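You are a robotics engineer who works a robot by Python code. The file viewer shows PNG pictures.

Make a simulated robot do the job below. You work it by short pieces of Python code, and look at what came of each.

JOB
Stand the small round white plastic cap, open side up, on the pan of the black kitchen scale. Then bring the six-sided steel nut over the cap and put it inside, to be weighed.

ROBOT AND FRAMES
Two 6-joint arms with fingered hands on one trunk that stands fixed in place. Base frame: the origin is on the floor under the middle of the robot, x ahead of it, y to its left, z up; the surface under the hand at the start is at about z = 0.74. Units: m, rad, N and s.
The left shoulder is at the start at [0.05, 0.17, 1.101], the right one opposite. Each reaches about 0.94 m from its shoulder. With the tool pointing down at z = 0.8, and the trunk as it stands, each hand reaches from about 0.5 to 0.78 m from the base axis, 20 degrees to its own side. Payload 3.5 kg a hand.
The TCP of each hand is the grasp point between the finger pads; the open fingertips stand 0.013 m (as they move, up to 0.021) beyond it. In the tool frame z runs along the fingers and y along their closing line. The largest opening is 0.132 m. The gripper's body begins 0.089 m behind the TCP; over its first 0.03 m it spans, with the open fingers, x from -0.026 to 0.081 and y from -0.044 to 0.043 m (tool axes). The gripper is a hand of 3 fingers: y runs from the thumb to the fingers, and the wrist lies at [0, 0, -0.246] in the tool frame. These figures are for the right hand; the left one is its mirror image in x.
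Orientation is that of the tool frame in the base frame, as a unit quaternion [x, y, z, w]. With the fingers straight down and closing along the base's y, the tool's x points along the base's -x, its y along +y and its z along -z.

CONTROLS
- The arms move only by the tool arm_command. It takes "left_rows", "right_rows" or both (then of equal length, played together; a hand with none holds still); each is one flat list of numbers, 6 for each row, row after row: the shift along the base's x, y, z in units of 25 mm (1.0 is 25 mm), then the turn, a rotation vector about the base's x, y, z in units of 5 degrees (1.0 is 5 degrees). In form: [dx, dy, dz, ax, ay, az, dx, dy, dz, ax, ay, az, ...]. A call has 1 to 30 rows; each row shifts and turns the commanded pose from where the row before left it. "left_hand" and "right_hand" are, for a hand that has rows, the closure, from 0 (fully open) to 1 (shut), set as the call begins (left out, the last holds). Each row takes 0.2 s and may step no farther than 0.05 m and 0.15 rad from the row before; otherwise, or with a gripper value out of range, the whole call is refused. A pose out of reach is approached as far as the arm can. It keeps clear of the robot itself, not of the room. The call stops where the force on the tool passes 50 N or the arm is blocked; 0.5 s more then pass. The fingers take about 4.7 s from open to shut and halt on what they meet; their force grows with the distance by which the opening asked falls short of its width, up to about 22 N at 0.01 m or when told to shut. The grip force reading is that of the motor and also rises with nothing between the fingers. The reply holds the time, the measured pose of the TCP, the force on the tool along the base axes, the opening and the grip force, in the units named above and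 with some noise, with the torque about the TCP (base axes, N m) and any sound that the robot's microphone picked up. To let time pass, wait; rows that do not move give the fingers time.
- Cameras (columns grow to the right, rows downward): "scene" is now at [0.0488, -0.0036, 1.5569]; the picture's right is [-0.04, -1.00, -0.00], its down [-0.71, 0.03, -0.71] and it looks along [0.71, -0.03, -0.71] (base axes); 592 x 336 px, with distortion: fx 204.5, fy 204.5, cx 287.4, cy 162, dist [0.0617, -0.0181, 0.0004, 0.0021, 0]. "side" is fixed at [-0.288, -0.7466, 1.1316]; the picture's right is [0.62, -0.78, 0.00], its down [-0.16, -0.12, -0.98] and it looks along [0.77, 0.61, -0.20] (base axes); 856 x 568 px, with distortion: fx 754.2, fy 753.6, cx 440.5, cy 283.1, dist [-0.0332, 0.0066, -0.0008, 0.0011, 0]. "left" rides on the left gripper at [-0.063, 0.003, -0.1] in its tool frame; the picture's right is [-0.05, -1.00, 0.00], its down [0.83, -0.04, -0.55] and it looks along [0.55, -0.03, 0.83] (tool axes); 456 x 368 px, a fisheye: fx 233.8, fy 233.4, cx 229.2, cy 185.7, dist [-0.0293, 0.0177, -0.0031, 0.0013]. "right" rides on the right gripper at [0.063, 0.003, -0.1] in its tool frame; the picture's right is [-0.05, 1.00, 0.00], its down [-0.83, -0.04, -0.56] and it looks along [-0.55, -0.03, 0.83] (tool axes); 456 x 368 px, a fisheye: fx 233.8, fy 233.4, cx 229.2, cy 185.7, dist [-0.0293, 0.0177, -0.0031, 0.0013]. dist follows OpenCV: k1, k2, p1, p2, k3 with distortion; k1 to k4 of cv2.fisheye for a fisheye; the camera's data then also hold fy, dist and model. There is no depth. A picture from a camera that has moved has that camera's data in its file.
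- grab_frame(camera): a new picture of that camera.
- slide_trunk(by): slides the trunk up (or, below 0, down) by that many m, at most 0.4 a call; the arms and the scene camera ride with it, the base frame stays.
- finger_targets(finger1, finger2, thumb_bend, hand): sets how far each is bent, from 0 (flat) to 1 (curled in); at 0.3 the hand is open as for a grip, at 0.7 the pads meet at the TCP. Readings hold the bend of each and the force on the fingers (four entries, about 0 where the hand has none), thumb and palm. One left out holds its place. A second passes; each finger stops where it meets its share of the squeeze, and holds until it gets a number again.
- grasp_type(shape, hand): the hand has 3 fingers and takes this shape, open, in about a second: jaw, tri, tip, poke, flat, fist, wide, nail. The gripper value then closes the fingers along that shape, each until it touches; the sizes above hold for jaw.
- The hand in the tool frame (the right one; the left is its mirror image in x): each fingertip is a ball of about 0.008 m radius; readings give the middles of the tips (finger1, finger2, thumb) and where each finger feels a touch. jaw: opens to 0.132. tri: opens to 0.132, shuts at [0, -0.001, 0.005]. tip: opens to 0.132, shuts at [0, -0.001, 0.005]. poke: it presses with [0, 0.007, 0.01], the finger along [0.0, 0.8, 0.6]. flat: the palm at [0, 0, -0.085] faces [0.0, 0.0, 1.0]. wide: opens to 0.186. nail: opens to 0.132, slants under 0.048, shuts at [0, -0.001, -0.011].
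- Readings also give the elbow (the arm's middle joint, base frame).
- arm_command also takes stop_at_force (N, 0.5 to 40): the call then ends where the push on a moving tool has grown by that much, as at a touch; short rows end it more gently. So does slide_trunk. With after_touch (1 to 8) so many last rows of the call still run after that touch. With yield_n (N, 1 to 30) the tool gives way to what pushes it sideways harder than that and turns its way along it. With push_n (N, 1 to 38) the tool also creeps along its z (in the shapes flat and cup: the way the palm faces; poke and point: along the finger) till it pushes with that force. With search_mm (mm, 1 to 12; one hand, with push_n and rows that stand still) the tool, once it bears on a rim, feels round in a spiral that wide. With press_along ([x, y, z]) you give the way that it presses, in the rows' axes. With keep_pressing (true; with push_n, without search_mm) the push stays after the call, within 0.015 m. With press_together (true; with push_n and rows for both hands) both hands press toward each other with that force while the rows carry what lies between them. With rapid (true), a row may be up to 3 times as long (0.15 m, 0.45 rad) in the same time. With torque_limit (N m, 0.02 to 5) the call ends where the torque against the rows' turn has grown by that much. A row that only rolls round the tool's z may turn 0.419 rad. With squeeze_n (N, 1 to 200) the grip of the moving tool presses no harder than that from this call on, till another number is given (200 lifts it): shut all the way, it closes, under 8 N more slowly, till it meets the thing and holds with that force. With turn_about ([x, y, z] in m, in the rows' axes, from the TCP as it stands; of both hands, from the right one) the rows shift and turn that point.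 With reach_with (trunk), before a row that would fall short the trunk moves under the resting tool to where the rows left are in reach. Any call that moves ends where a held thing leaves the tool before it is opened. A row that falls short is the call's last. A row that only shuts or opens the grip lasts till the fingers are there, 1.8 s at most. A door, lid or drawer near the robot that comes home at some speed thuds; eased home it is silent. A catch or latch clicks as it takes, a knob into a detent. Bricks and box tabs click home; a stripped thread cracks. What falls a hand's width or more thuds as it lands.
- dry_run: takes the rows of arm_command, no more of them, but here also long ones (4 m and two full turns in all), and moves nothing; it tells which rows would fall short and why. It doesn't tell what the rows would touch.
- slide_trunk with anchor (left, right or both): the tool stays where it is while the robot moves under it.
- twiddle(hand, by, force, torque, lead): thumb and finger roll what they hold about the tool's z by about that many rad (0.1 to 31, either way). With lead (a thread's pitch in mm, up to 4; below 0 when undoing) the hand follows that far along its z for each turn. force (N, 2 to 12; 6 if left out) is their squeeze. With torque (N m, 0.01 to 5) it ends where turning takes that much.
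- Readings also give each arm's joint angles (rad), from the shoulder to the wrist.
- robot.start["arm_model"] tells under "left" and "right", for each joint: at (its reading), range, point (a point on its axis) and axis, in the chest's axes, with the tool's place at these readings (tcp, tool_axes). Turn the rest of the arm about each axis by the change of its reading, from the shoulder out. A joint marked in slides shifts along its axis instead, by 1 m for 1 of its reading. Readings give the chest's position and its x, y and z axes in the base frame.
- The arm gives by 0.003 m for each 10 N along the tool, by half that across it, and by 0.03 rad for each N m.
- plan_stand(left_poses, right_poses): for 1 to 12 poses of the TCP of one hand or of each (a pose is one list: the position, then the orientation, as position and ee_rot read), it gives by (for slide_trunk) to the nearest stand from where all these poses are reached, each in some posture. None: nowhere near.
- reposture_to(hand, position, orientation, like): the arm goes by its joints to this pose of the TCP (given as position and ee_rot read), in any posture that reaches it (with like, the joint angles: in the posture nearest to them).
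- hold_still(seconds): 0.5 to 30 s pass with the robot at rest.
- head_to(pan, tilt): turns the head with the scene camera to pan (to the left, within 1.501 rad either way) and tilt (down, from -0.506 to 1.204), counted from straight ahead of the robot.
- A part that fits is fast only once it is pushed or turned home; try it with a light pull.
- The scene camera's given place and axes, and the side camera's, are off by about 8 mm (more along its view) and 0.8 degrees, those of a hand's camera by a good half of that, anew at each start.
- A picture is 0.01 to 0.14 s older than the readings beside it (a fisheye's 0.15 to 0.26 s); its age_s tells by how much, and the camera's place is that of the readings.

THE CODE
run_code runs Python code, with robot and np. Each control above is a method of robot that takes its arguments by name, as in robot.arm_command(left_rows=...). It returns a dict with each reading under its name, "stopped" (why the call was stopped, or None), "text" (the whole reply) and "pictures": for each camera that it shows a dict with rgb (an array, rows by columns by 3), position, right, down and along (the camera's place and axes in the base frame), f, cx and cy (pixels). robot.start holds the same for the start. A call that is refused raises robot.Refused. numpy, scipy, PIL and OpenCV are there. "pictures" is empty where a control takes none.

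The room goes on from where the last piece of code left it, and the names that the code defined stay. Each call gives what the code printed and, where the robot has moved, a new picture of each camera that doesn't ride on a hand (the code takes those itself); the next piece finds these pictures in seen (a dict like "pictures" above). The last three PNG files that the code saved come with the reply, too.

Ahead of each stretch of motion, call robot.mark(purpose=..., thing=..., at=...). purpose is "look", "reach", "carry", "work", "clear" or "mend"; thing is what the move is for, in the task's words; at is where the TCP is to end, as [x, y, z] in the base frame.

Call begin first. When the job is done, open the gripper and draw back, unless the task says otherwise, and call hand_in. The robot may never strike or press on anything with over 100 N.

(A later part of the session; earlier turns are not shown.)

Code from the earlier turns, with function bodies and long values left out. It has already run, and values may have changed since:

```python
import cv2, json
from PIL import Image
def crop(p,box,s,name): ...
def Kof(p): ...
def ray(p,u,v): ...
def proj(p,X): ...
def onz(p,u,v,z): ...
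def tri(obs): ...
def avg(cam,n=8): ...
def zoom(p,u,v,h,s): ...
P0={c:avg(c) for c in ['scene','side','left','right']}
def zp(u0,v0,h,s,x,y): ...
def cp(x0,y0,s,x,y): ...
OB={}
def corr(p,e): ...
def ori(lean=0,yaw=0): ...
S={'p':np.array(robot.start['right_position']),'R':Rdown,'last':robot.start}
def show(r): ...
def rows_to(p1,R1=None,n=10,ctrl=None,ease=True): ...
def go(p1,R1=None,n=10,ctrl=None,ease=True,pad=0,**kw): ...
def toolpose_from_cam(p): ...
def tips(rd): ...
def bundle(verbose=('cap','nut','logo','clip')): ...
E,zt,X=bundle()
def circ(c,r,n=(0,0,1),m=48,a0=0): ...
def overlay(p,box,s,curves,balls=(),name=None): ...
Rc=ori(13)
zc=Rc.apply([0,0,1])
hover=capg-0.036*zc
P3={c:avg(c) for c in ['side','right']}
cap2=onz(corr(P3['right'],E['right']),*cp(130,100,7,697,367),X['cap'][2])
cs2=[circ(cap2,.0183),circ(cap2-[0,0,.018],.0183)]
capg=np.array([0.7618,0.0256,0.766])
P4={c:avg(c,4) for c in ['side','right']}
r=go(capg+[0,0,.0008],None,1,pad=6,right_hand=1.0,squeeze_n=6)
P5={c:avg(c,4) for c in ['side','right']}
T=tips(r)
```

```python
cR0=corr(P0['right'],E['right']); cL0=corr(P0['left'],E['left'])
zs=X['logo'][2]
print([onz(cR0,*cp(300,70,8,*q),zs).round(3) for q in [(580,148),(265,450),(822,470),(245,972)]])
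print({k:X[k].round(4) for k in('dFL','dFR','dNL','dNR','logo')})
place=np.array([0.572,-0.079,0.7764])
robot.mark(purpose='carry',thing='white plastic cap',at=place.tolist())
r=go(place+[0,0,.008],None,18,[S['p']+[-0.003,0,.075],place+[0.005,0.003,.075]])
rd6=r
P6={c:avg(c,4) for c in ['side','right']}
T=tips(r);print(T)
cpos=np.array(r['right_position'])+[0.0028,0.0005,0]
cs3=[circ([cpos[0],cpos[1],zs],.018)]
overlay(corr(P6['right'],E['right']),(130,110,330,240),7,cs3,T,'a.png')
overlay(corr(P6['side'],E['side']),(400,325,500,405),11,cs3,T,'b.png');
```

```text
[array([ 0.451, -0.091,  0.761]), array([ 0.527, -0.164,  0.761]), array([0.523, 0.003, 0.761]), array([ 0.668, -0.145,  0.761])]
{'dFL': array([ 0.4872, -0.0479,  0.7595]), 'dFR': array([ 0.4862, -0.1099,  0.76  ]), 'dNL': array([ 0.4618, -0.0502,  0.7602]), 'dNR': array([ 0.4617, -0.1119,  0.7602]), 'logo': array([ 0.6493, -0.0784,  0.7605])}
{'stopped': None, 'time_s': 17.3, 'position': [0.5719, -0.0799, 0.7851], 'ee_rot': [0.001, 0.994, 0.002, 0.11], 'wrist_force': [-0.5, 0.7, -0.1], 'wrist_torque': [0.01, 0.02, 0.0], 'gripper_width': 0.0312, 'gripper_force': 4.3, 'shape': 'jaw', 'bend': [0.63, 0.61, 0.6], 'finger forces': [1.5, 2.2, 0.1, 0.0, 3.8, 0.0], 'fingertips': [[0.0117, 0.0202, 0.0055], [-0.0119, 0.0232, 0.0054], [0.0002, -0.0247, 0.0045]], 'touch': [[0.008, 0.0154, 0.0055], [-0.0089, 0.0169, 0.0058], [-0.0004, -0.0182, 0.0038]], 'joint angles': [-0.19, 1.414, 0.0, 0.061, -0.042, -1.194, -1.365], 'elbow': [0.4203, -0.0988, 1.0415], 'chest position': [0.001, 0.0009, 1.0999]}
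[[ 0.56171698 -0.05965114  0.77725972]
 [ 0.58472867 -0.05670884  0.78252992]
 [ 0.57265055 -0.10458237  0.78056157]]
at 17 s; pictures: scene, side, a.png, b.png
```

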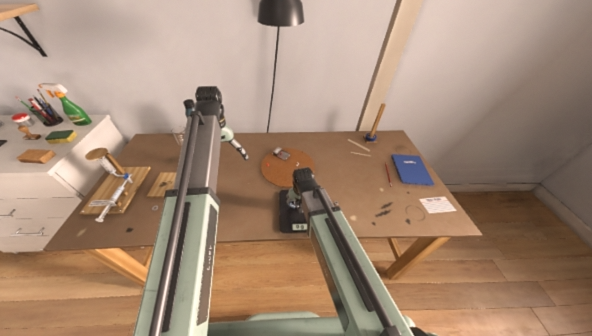

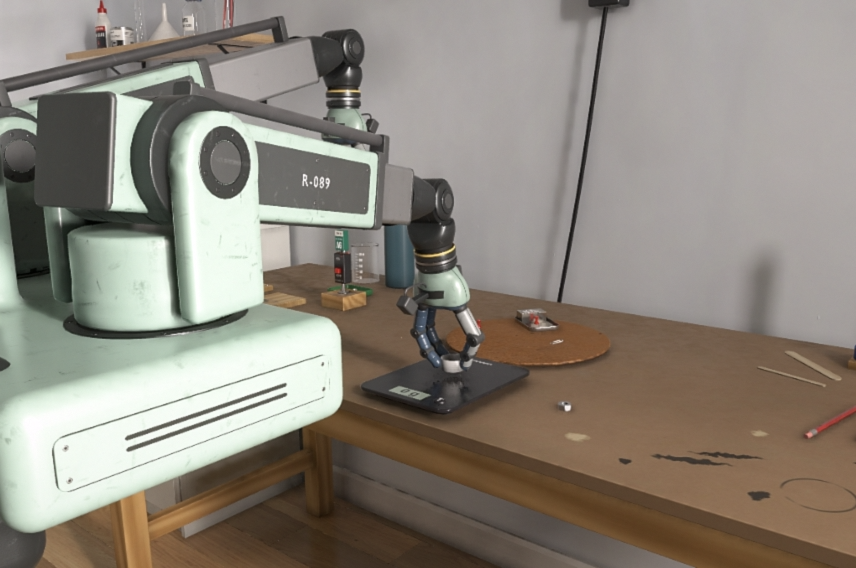

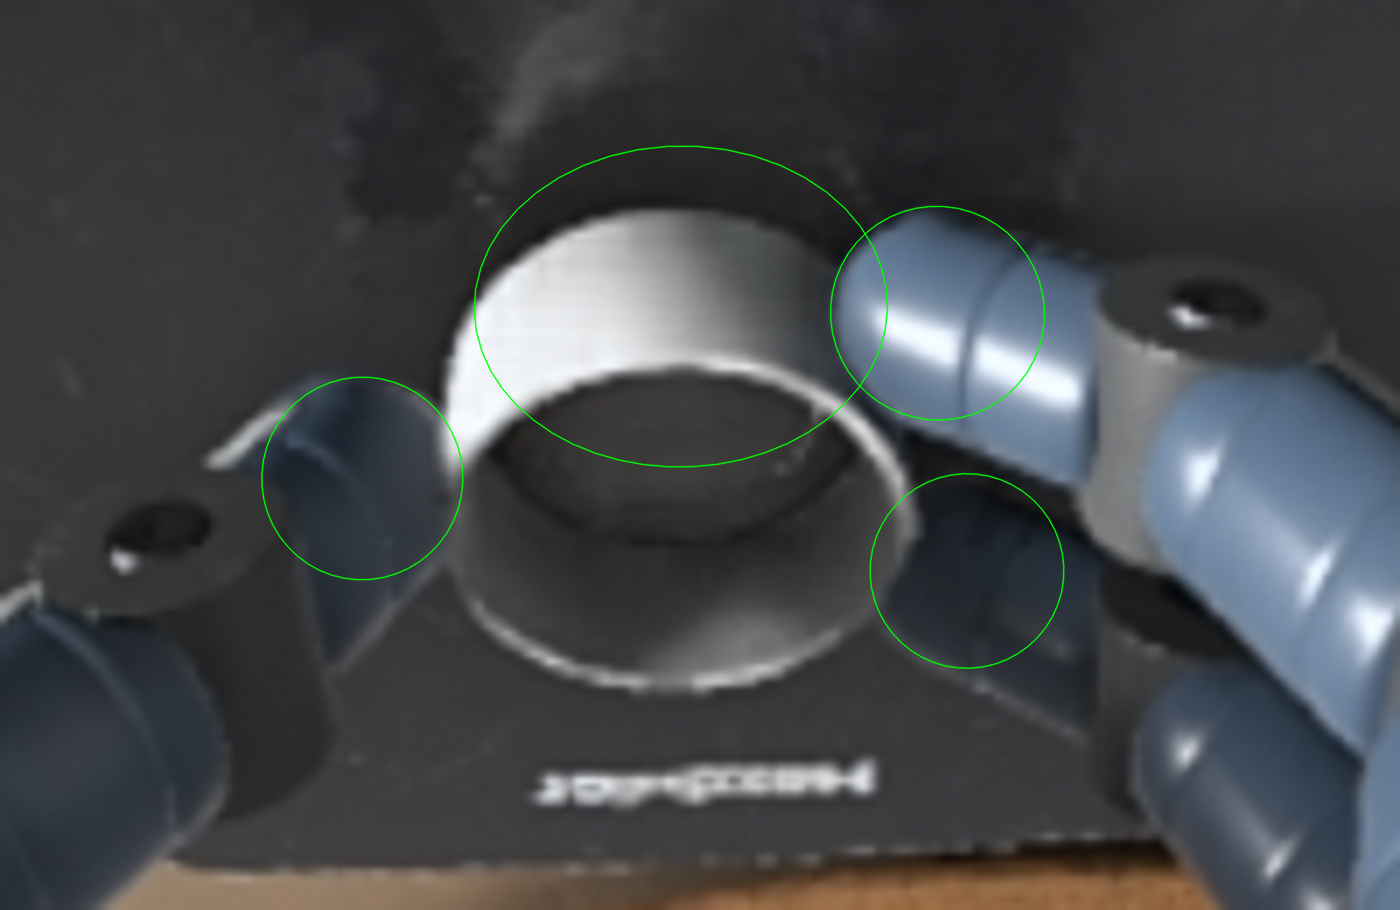

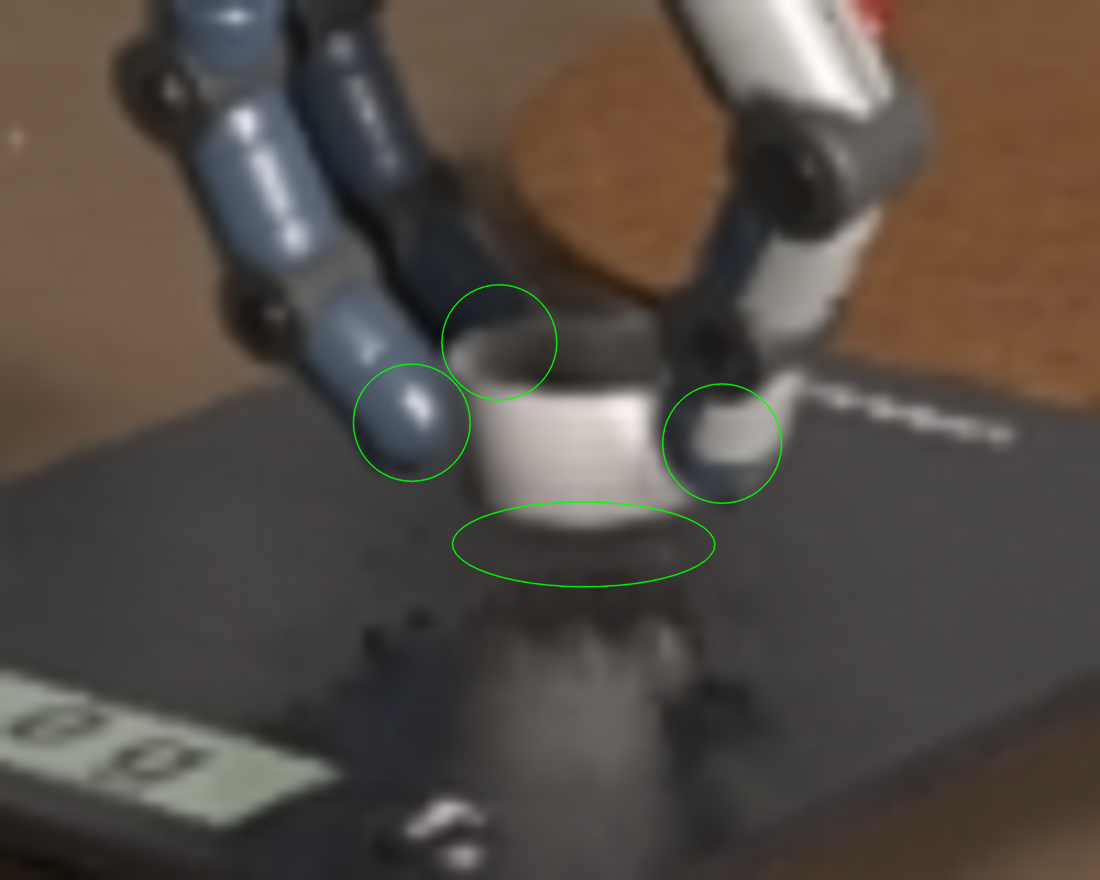

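```python
robot.mark(purpose='carry',thing='white plastic cap',at=place.tolist())
r=go(place+[0,0,-.0025],None,9,ease=False,stop_at_force=1.5)
rd7=r
P7={c:avg(c,4) for c in ['side','right']}
T=tips(r);print(T)
crop(P7['right'],(0,0,456,368),3,'a.png')
overlay(corr(P7['side'],E['side']),(385,325,500,405),11,cs3,T,'b.png');
```

```text
{'stopped': "stopped in row 9 (right hand): the force on the tool changed by as much as was asked; the commanded pose now lies on the row's line, as far along as the tool got", 'time_s': 19.7, 'position': [0.5724, -0.0791, 0.7749], 'ee_rot': [0.001, 0.994, 0.002, 0.11], 'wrist_force': [0.1, 0.3, 0.3], 'wrist_torque': [0.04, 0.01, 0.0], 'gripper_width': 0.0313, 'gripper_force': 4.2, 'shape': 'jaw', 'bend': [0.63, 0.61, 0.6], 'finger forces': [1.6, 2.2, 0.0, 0.0, 3.9, 0.0], 'fingertips': [[0.0117, 0.0202, 0.0055], [-0.0119, 0.0232, 0.0054], [0.0002, -0.0247, 0.0045]], 'touch': [[0.0084, 0.0159, 0.0043], [-0.0088, 0.0174, 0.0053], [0.0002, -0.018, 0.004]], 'joint angles': [-0.192, 1.395, 0.0, 0.065, -0.044, -1.178, -1.363], 'elbow': [0.4195, -0.0993, 1.0341], 'chest position': [0.001, 0.0009, 1.0999]}
[[ 0.56221698 -0.05885114  0.76705972]
 [ 0.58522867 -0.05590884  0.77232992]
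 [ 0.57315055 -0.10378237  0.77036157]]
at 20 s; pictures: scene, side, a.png, b.png
```

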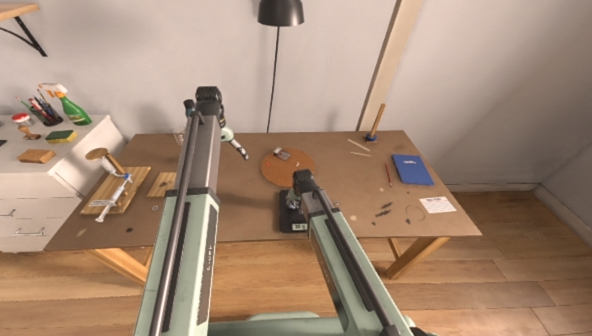

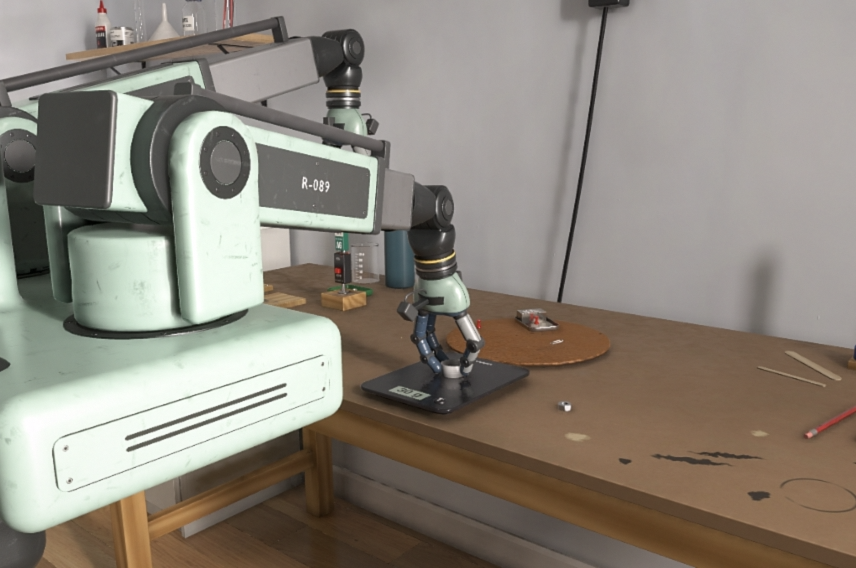

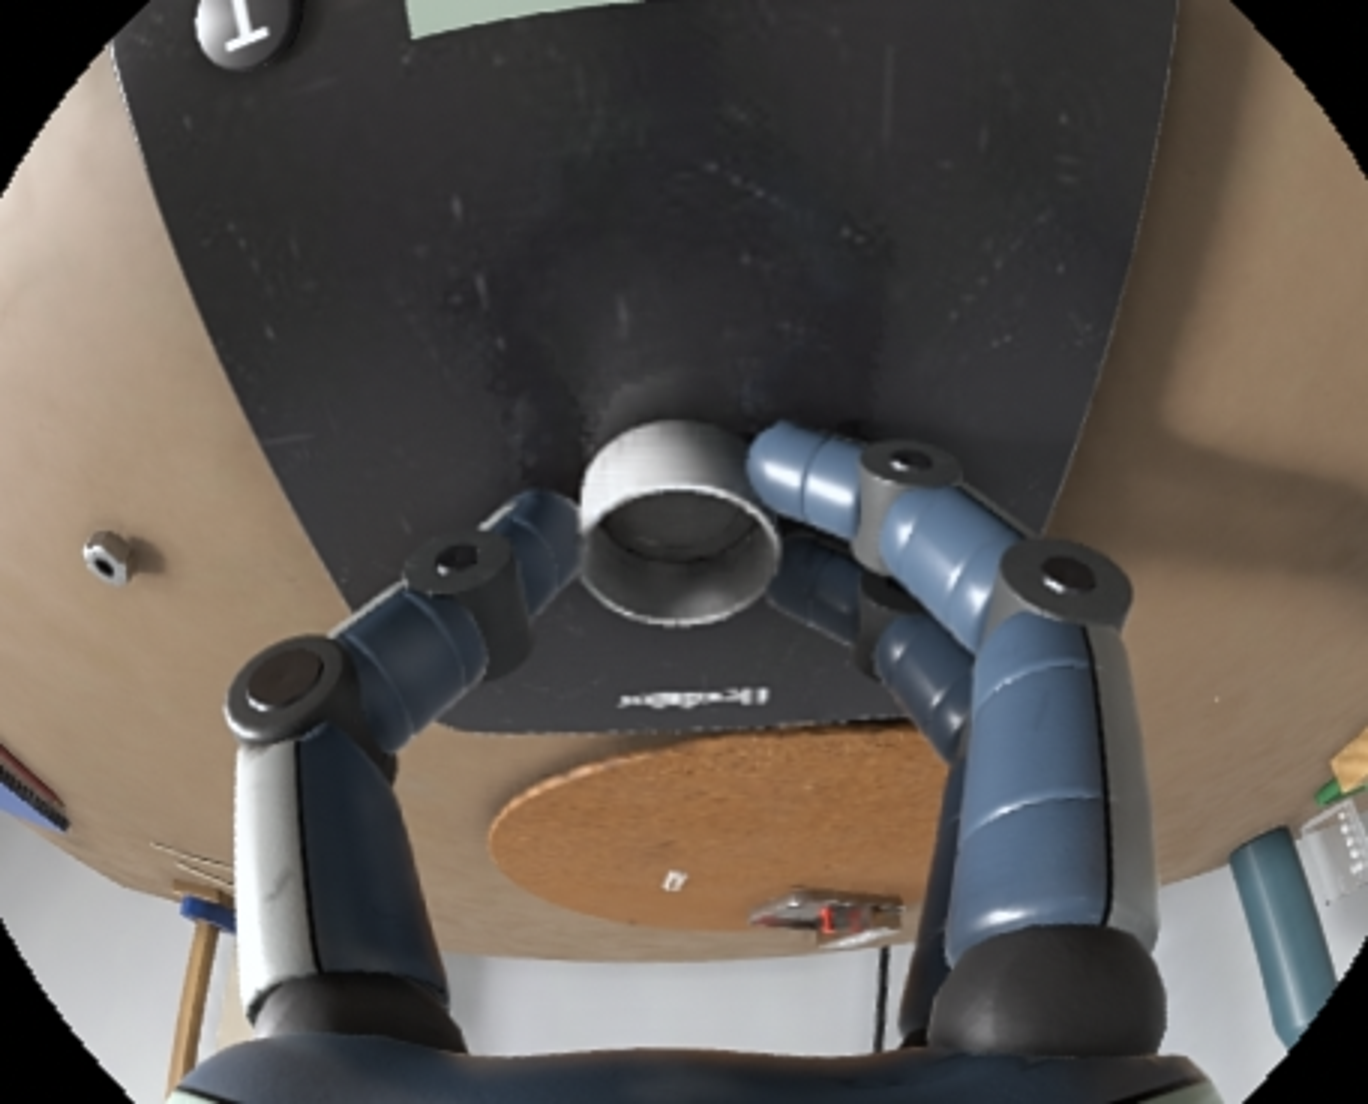

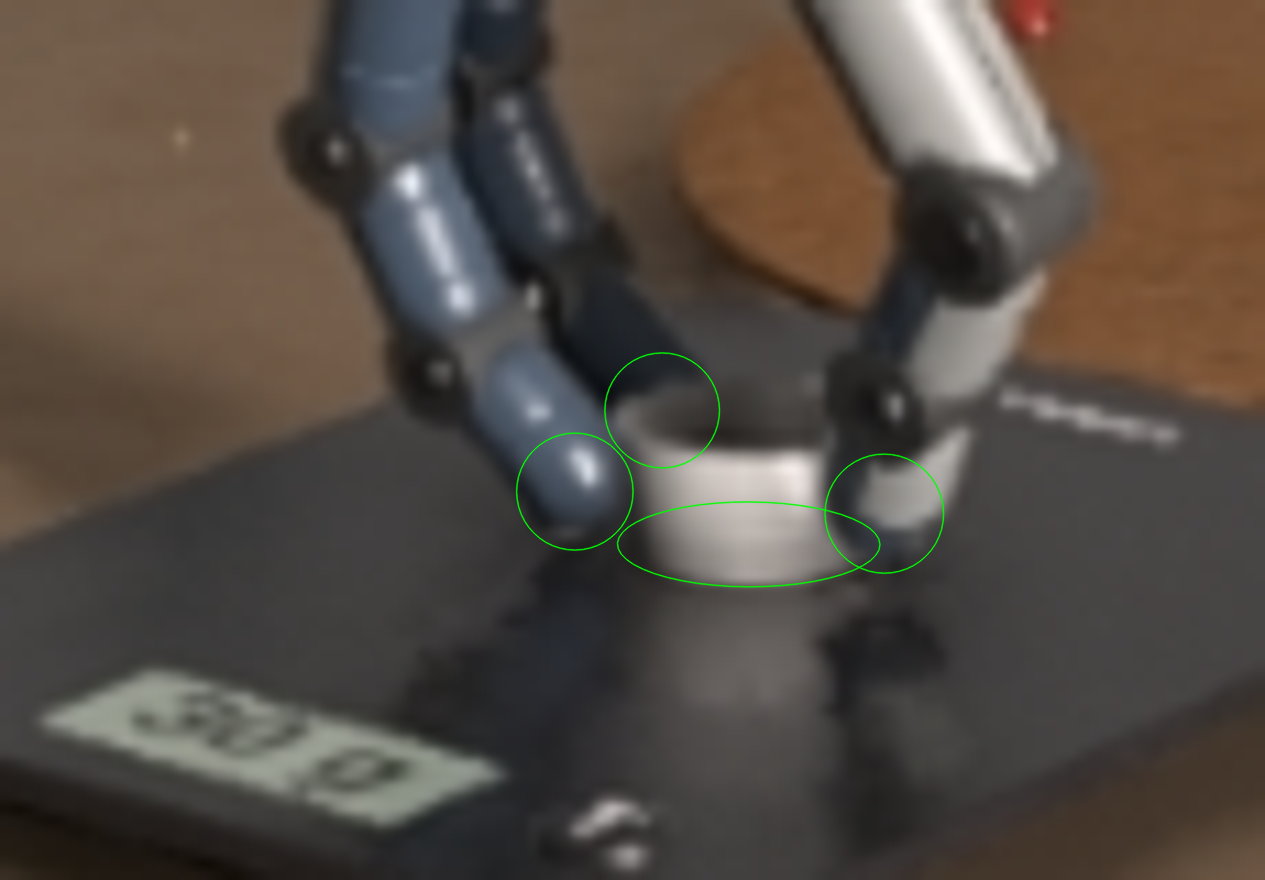

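```python
P7={c:avg(c,8) for c in ['side','right']}
def hexa(c,af,h,ang):
    rr=af/np.sqrt(3); top=circ(c,rr,m=6,a0=np.radians(ang)); bot=top-[0,0,h]
    return [top,bot]+[np.array([a,b]) for a,b in zip(top[:6],bot[:6])]
cR7=corr(P7['right'],E['right']); cS=corr(P7['side'],E['side'])
nut,_=tri([(cR7,*cp(0,0,3,103,566)),(cS,*OB['nut']['side0']),(cR0,*OB['nut']['right0'])]);print(nut,_)
def box(p,X,h):
    u,v=proj(p,X)[0].round().astype(int);return (u-h,v-h,u+h,v+h)
ims=[]
for cur in ([],hexa(nut,.016,.008,29)):
    ims.append(np.hstack([overlay(c,box(c,nut,15),18,cur) for c in (cR7,cS,cR0)]))
Image.fromarray(np.vstack(ims)).save('a.png')
def topview(p,c,half,res):
    n=int(2*half/res); g=(np.arange(n)-(n-1)/2)*res
    yy,xx=np.meshgrid(-g,-g)   # up = +x, left = +y
    Xs=np.stack([c[0]+xx,c[1]+yy,np.full_like(xx,c[2])],-1).reshape(-1,3)
    uv=proj(p,Xs).reshape(n,n,2).astype(np.float32)
    return cv2.remap(p['rgb'],uv[...,0],uv[...,1],cv2.INTER_CUBIC)
Image.fromarray(np.hstack([topview(c,nut,.02,.00008) for c in (cR7,cS,cR0)])).save('b.png')
```

```text
[ 0.59551764 -0.25960767  0.74967695] [np.float64(0.0012485642643077868), np.float64(0.000860199138788351), np.float64(0.0006609361711370133)]
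at 20 s; pictures: a.png, b.png
```

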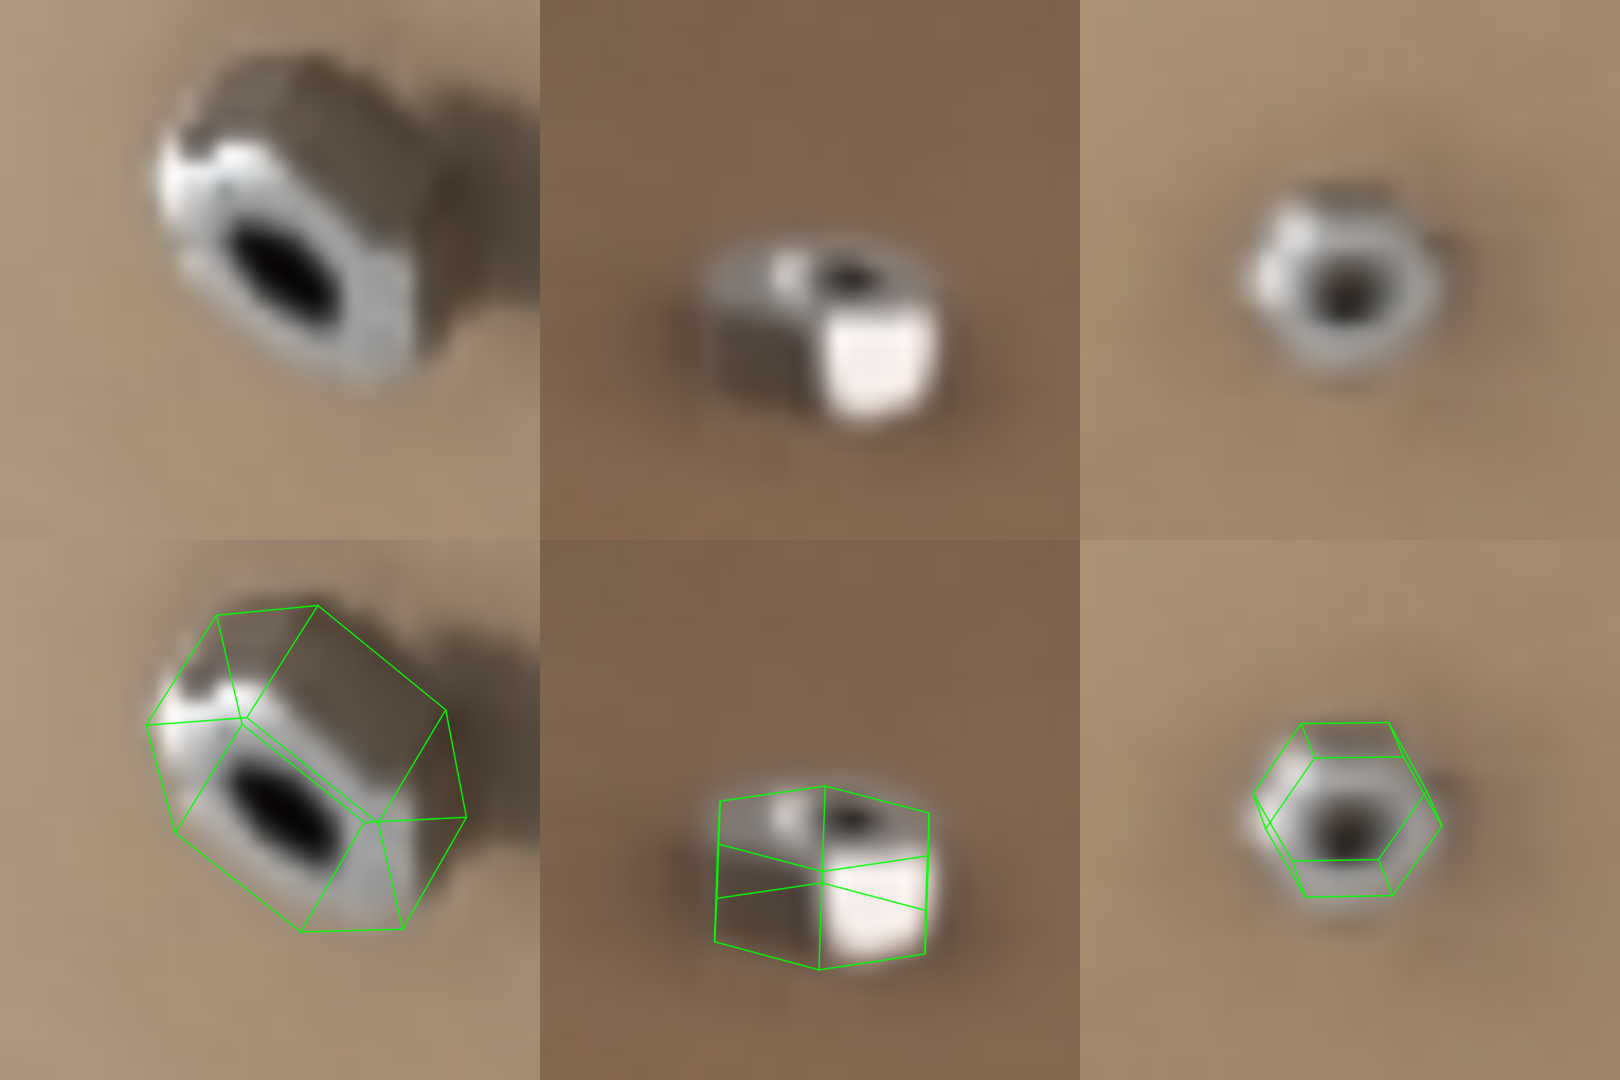

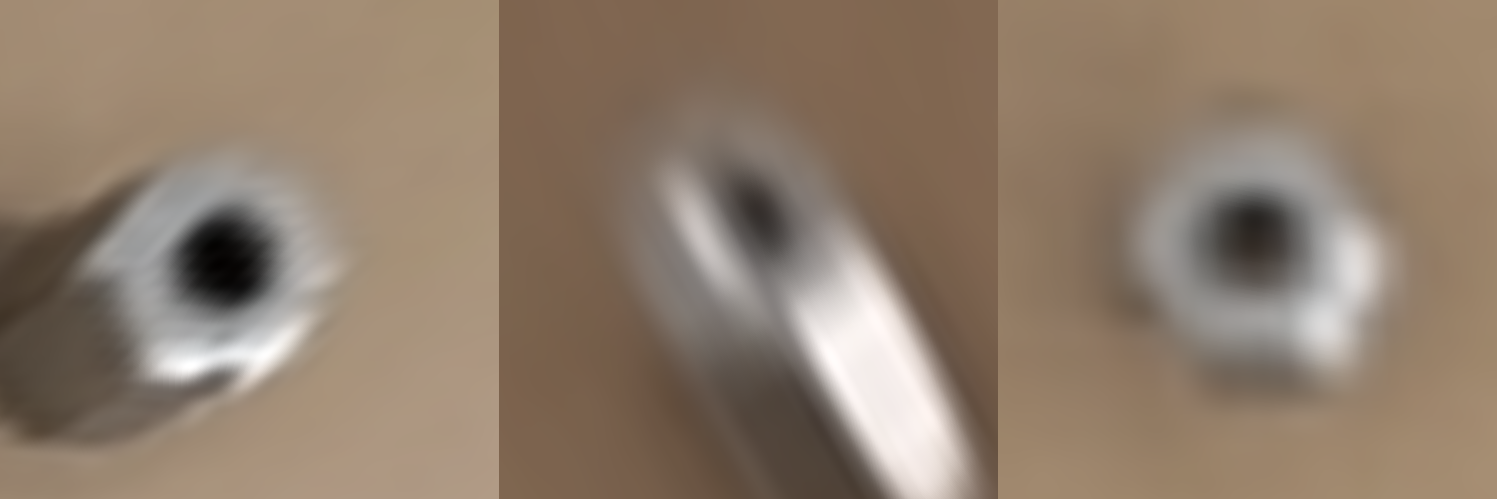

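```python
up=S['p']+[-0.003,0,.045]
robot.mark(purpose='clear',thing='white plastic cap',at=up.round(4).tolist())
rows=np.vstack([np.zeros((3,6)),rows_to(up,None,6)])
r=robot.arm_command(right_rows=rows.ravel().tolist(),right_hand=0.4); S['p']=up; show(r)
rd8=r
P8={c:avg(c,6) for c in ['side','right','left']}
crop(P8['right'],(0,0,456,368),3,'a.png')
overlay(corr(P8['side'],E['side']),(385,325,500,405),11,cs3,tips(r),'b.png');
```

```text
{'stopped': None, 'time_s': 22.8, 'position': [0.5703, -0.079, 0.8191], 'ee_rot': [0.001, 0.994, 0.002, 0.11], 'wrist_force': [-0.1, 0.6, 1.0], 'wrist_torque': [-0.01, -0.02, 0.03], 'gripper_width': 0.0789, 'gripper_force': 0.0, 'shape': 'jaw', 'bend': [0.46, 0.46, 0.47], 'finger forces': [0.1, 0.0, 0.0, 0.0, 0.1, 0.0], 'fingertips': [[0.0113, 0.0476, 0.0051], [-0.0122, 0.0464, 0.0069], [0.0001, -0.0481, 0.004]], 'joint angles': [-0.19, 1.485, 0.0, 0.056, -0.042, -1.267, -1.368], 'elbow': [0.418, -0.101, 1.0667], 'chest position': [0.001, 0.0008, 1.0999]}
at 23 s; pictures: scene, side, a.png, b.png
```

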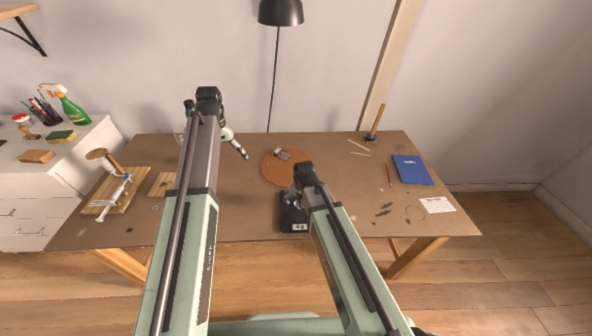

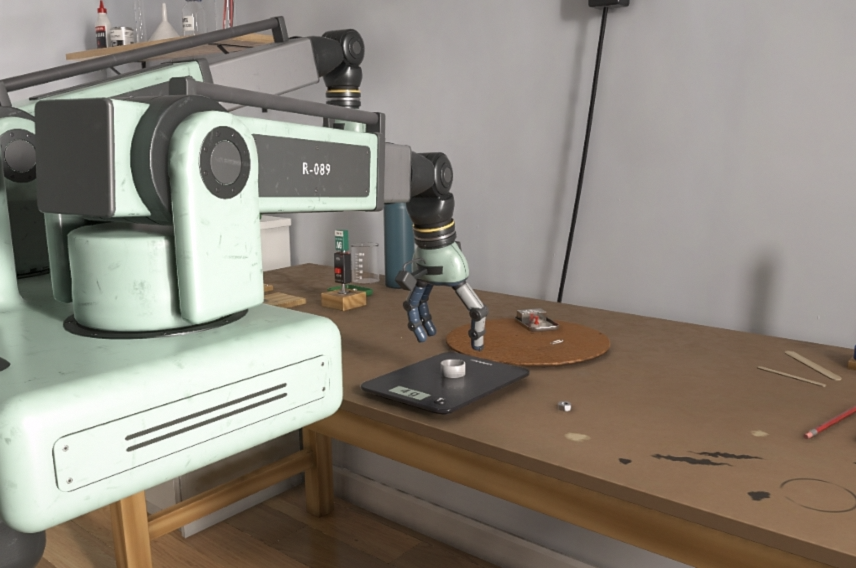

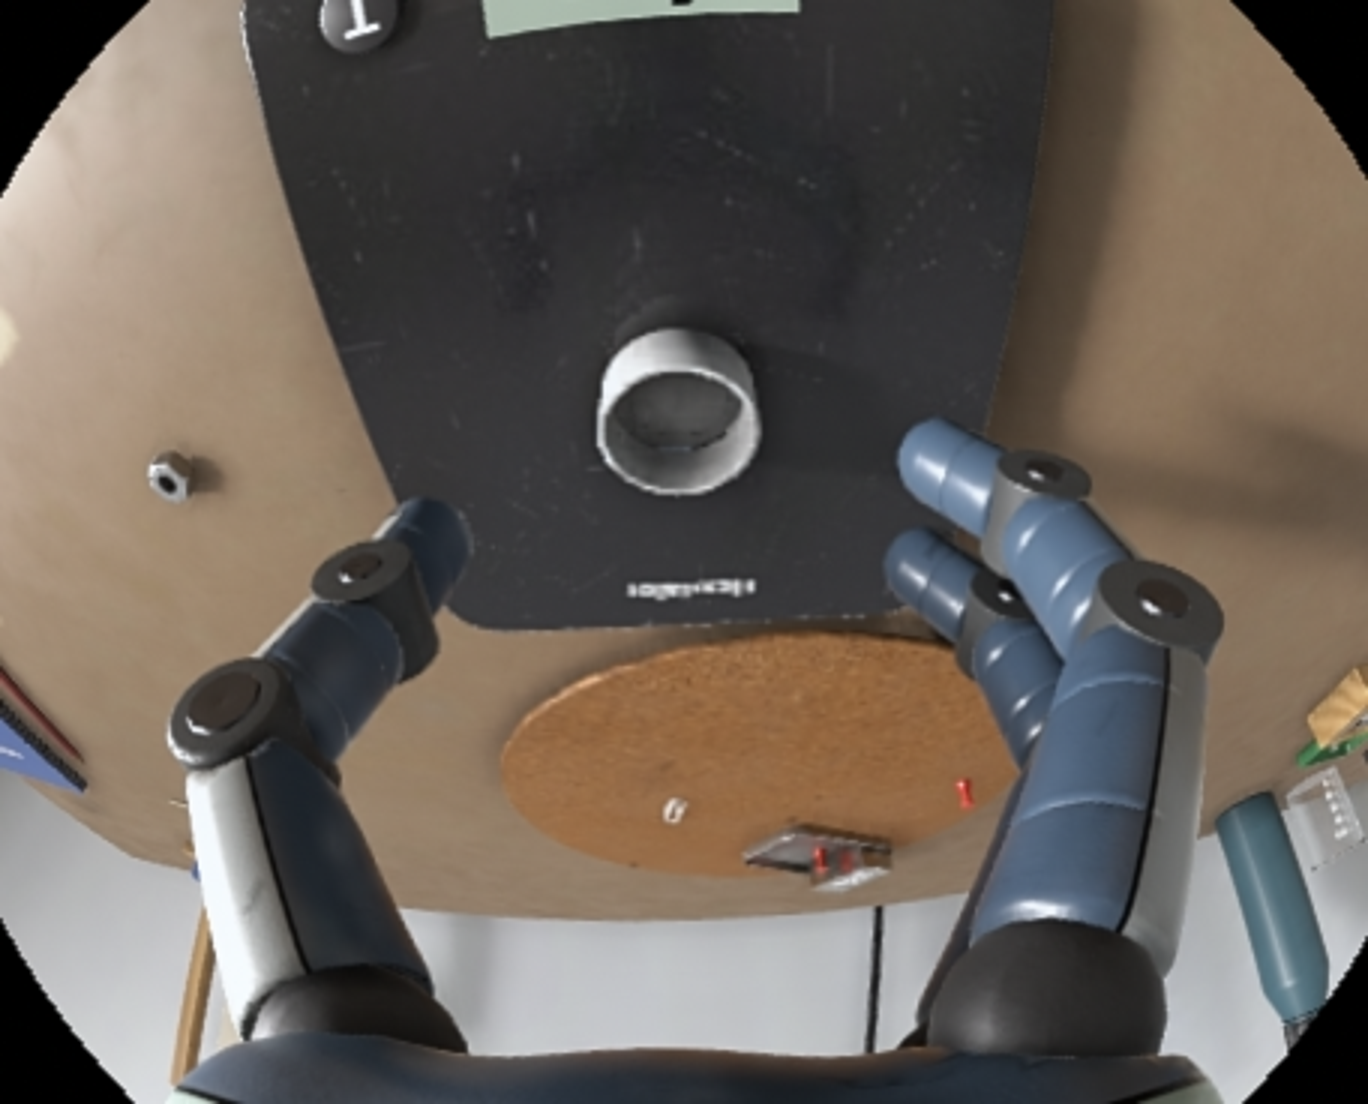

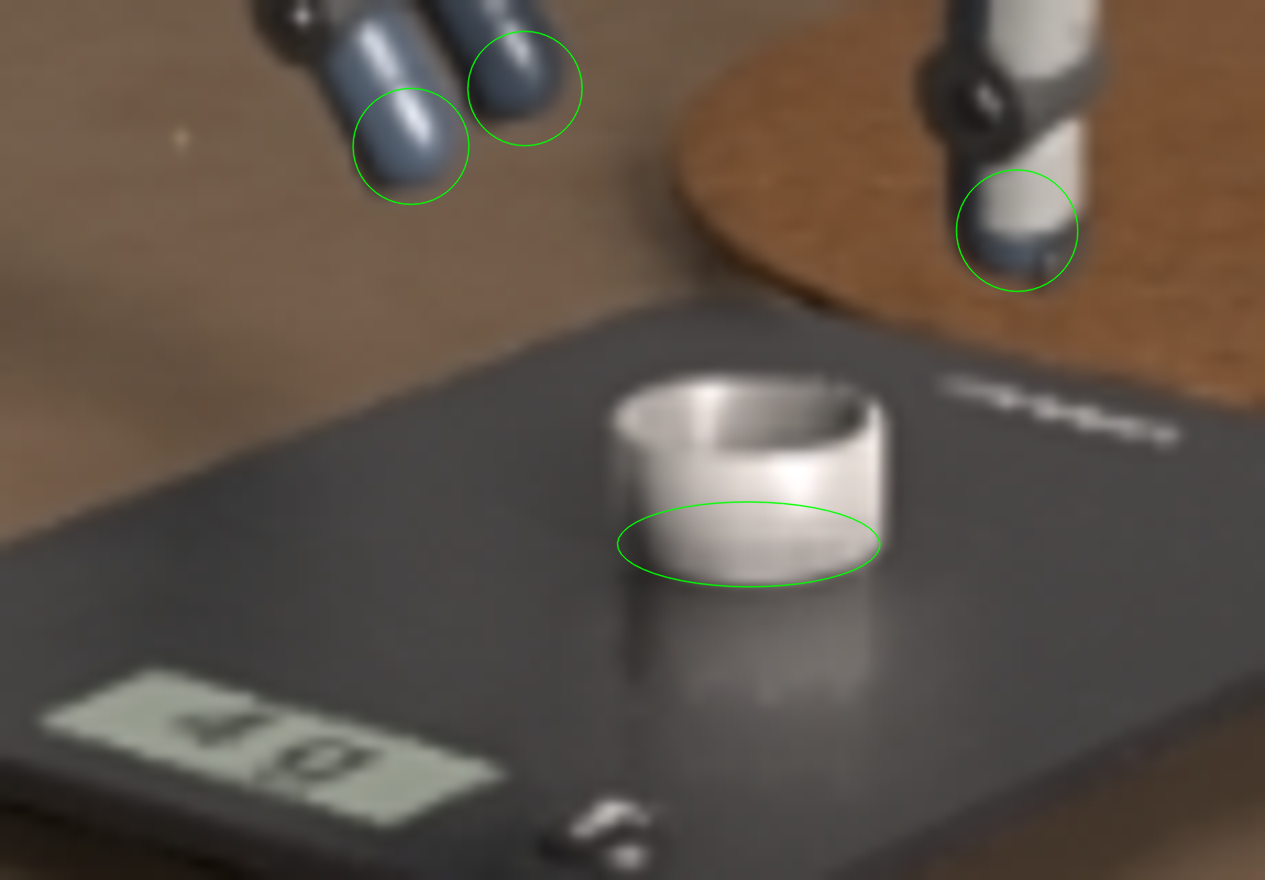

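```python
capS,_=tri([(corr(P8['right'],E['right']),*cp(0,0,3,679,431)),(corr(P8['side'],E['side']),*cp(385,325,11,749,416))]);print(capS,_)
Rn=ori(0,29)
hov=np.array([0.595,-0.260,0.772])
robot.mark(purpose='reach',thing='steel nut',at=[0.595,-0.260,0.746])
r=robot.grasp_type(shape='nail',hand='right'); show(r)
r=go(hov,Rn,17,[[0.585,-0.2,0.835],hov+[0,0,.06]],right_hand=0.78)
rd9=r
P9={c:avg(c,8) for c in ['side','right']}
T=tips(r);print(T)
overlay(corr(P9['right'],E['right']),(150,110,310,230),8,hexa(nut,.017,.008,29)[:1],T,'a.png')
overlay(corr(P9['side'],E['side']),(515,345,615,425),11,hexa(nut,.017,.008,29)[:1],T,'b.png');
```

```text
[ 0.57616904 -0.07938612  0.77886047] [np.float64(0.0008043810158935909), np.float64(0.0008043810158934658)]
{'stopped': None, 'time_s': 23.7, 'position': [0.5702, -0.079, 0.8192], 'ee_rot': [0.001, 0.994, 0.002, 0.11], 'wrist_force': [-0.3, 0.1, -1.0], 'wrist_torque': [0.0, -0.02, -0.02], 'gripper_width': 0.1283, 'gripper_force': 0.1, 'shape': 'nail', 'bend': [0.31, 0.3, 0.32], 'finger forces': [0.0, 0.1, 0.0, 0.0, 0.0, 0.0], 'fingertips': [[0.0119, 0.073, 0.0056], [-0.0122, 0.0729, 0.0057], [0.0003, -0.0732, 0.0048]], 'joint angles': [-0.19, 1.487, 0.0, 0.056, -0.042, -1.269, -1.368], 'elbow': [0.418, -0.101, 1.0667], 'chest position': [0.001, 0.0009, 1.0999]}
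{'stopped': None, 'time_s': 27.5, 'position': [0.5945, -0.259, 0.7725], 'ee_rot': [-0.249, 0.968, 0.001, 0.0], 'wrist_force': [0.8, -0.3, 0.0], 'wrist_torque': [0.01, -0.01, -0.02], 'gripper_width': 0.03, 'gripper_force': 0.0, 'shape': 'nail', 'bend': [0.66, 0.66, 0.5], 'finger forces': [0.0, 0.0, 0.0, 0.0, 0.1, 0.0], 'fingertips': [[0.0123, 0.0227, -0.0108], [-0.0116, 0.0218, -0.0116], [-0.0002, -0.024, -0.0122]], 'joint angles': [0.164, 1.424, 0.0, 0.138, 0.002, -1.426, -2.239], 'elbow': [0.4992, -0.2453, 1.0334], 'chest position': [0.0011, 0.0006, 1.0999]}
[[ 0.57277857 -0.24507373  0.78333784]
 [ 0.59414672 -0.23433101  0.78414801]
 [ 0.60626207 -0.27994814  0.78465357]]
at 27 s; pictures: scene, side, a.png, b.png
```

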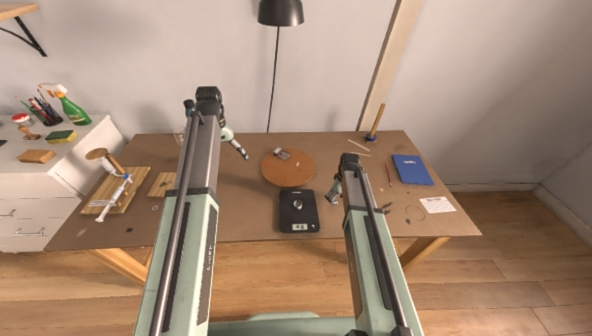

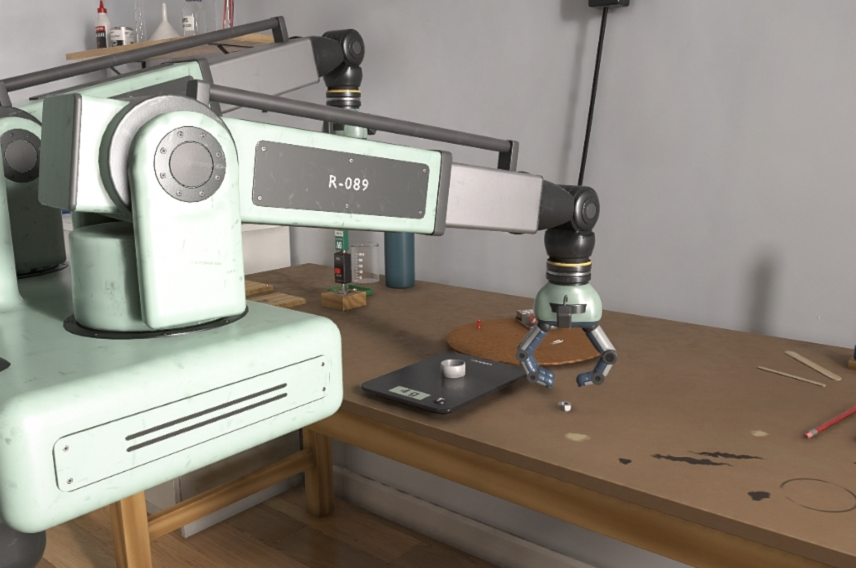

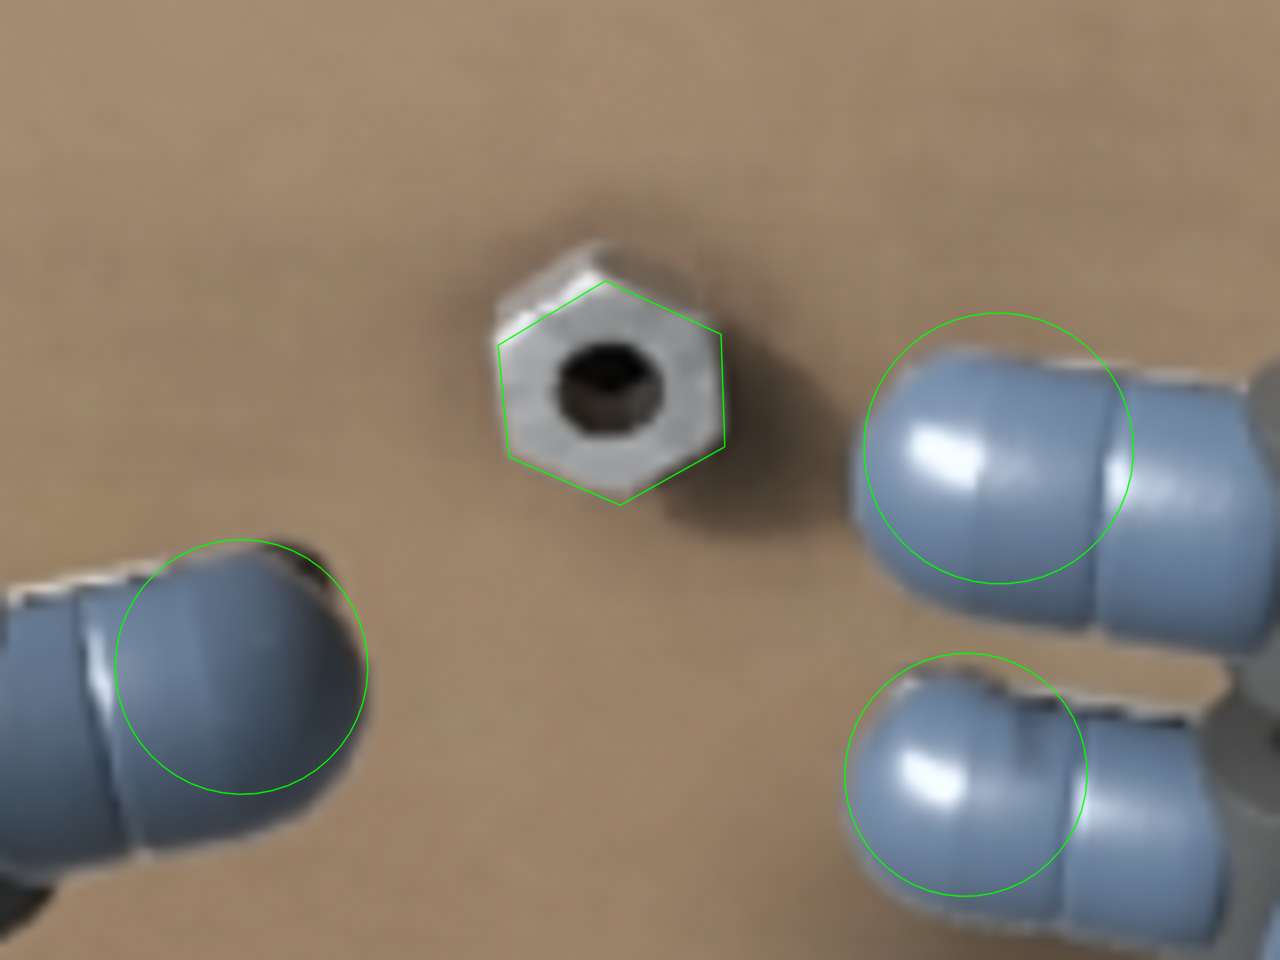

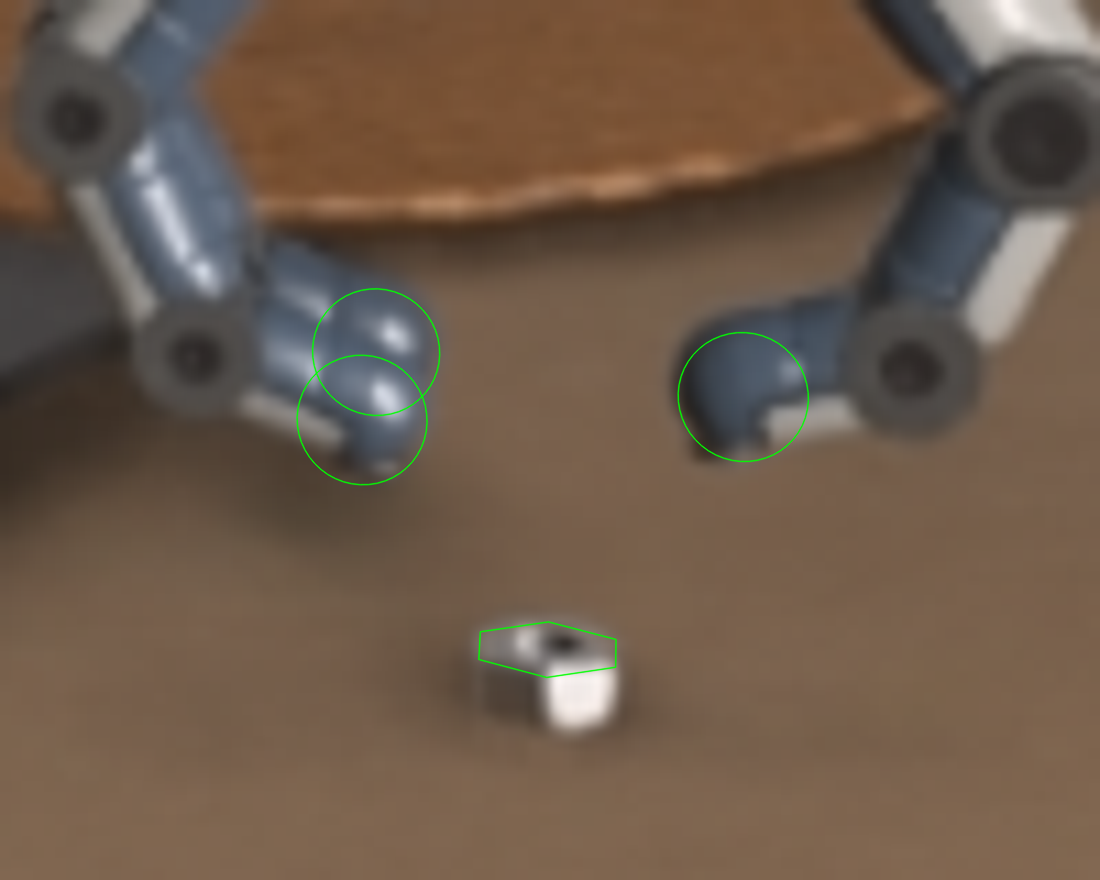

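```python
ng=np.array([0.5954,-0.2614,0.7425])
robot.mark(purpose='reach',thing='steel nut',at=[0.5954,-0.2614,0.739])
r=go(ng,None,6,right_hand=0.805)
rd10=r
P10={c:avg(c,4) for c in ['side','right']}
T=tips(r);print(T)
overlay(corr(P10['right'],E['right']),(150,130,310,250),8,hexa(nut,.017,.008,29)[:1],T,'a.png')
overlay(corr(P10['side'],E['side']),(515,345,615,425),11,[],T,'b.png');
```

```text
{'stopped': None, 'time_s': 28.9, 'position': [0.596, -0.2604, 0.7442], 'ee_rot': [-0.249, 0.968, 0.001, 0.0], 'wrist_force': [-0.5, -0.1, -0.1], 'wrist_torque': [0.04, 0.02, -0.02], 'gripper_width': 0.0265, 'gripper_force': 0.1, 'shape': 'nail', 'bend': [0.67, 0.67, 0.51], 'finger forces': [0.0, 0.1, 0.0, 0.0, 0.0, 0.0], 'fingertips': [[0.0123, 0.0205, -0.0107], [-0.0121, 0.0207, -0.0116], [-0.0007, -0.0224, -0.0121]], 'joint angles': [0.168, 1.374, 0.0, 0.145, 0.002, -1.374, -2.243], 'elbow': [0.5004, -0.2459, 1.0113], 'chest position': [0.0011, 0.0006, 1.0999]}
[[ 0.5753401  -0.24840046  0.75493357]
 [ 0.59661544 -0.2364532   0.75584612]
 [ 0.60742791 -0.27970528  0.75625692]]
at 29 s; pictures: scene, side, a.png, b.png
```

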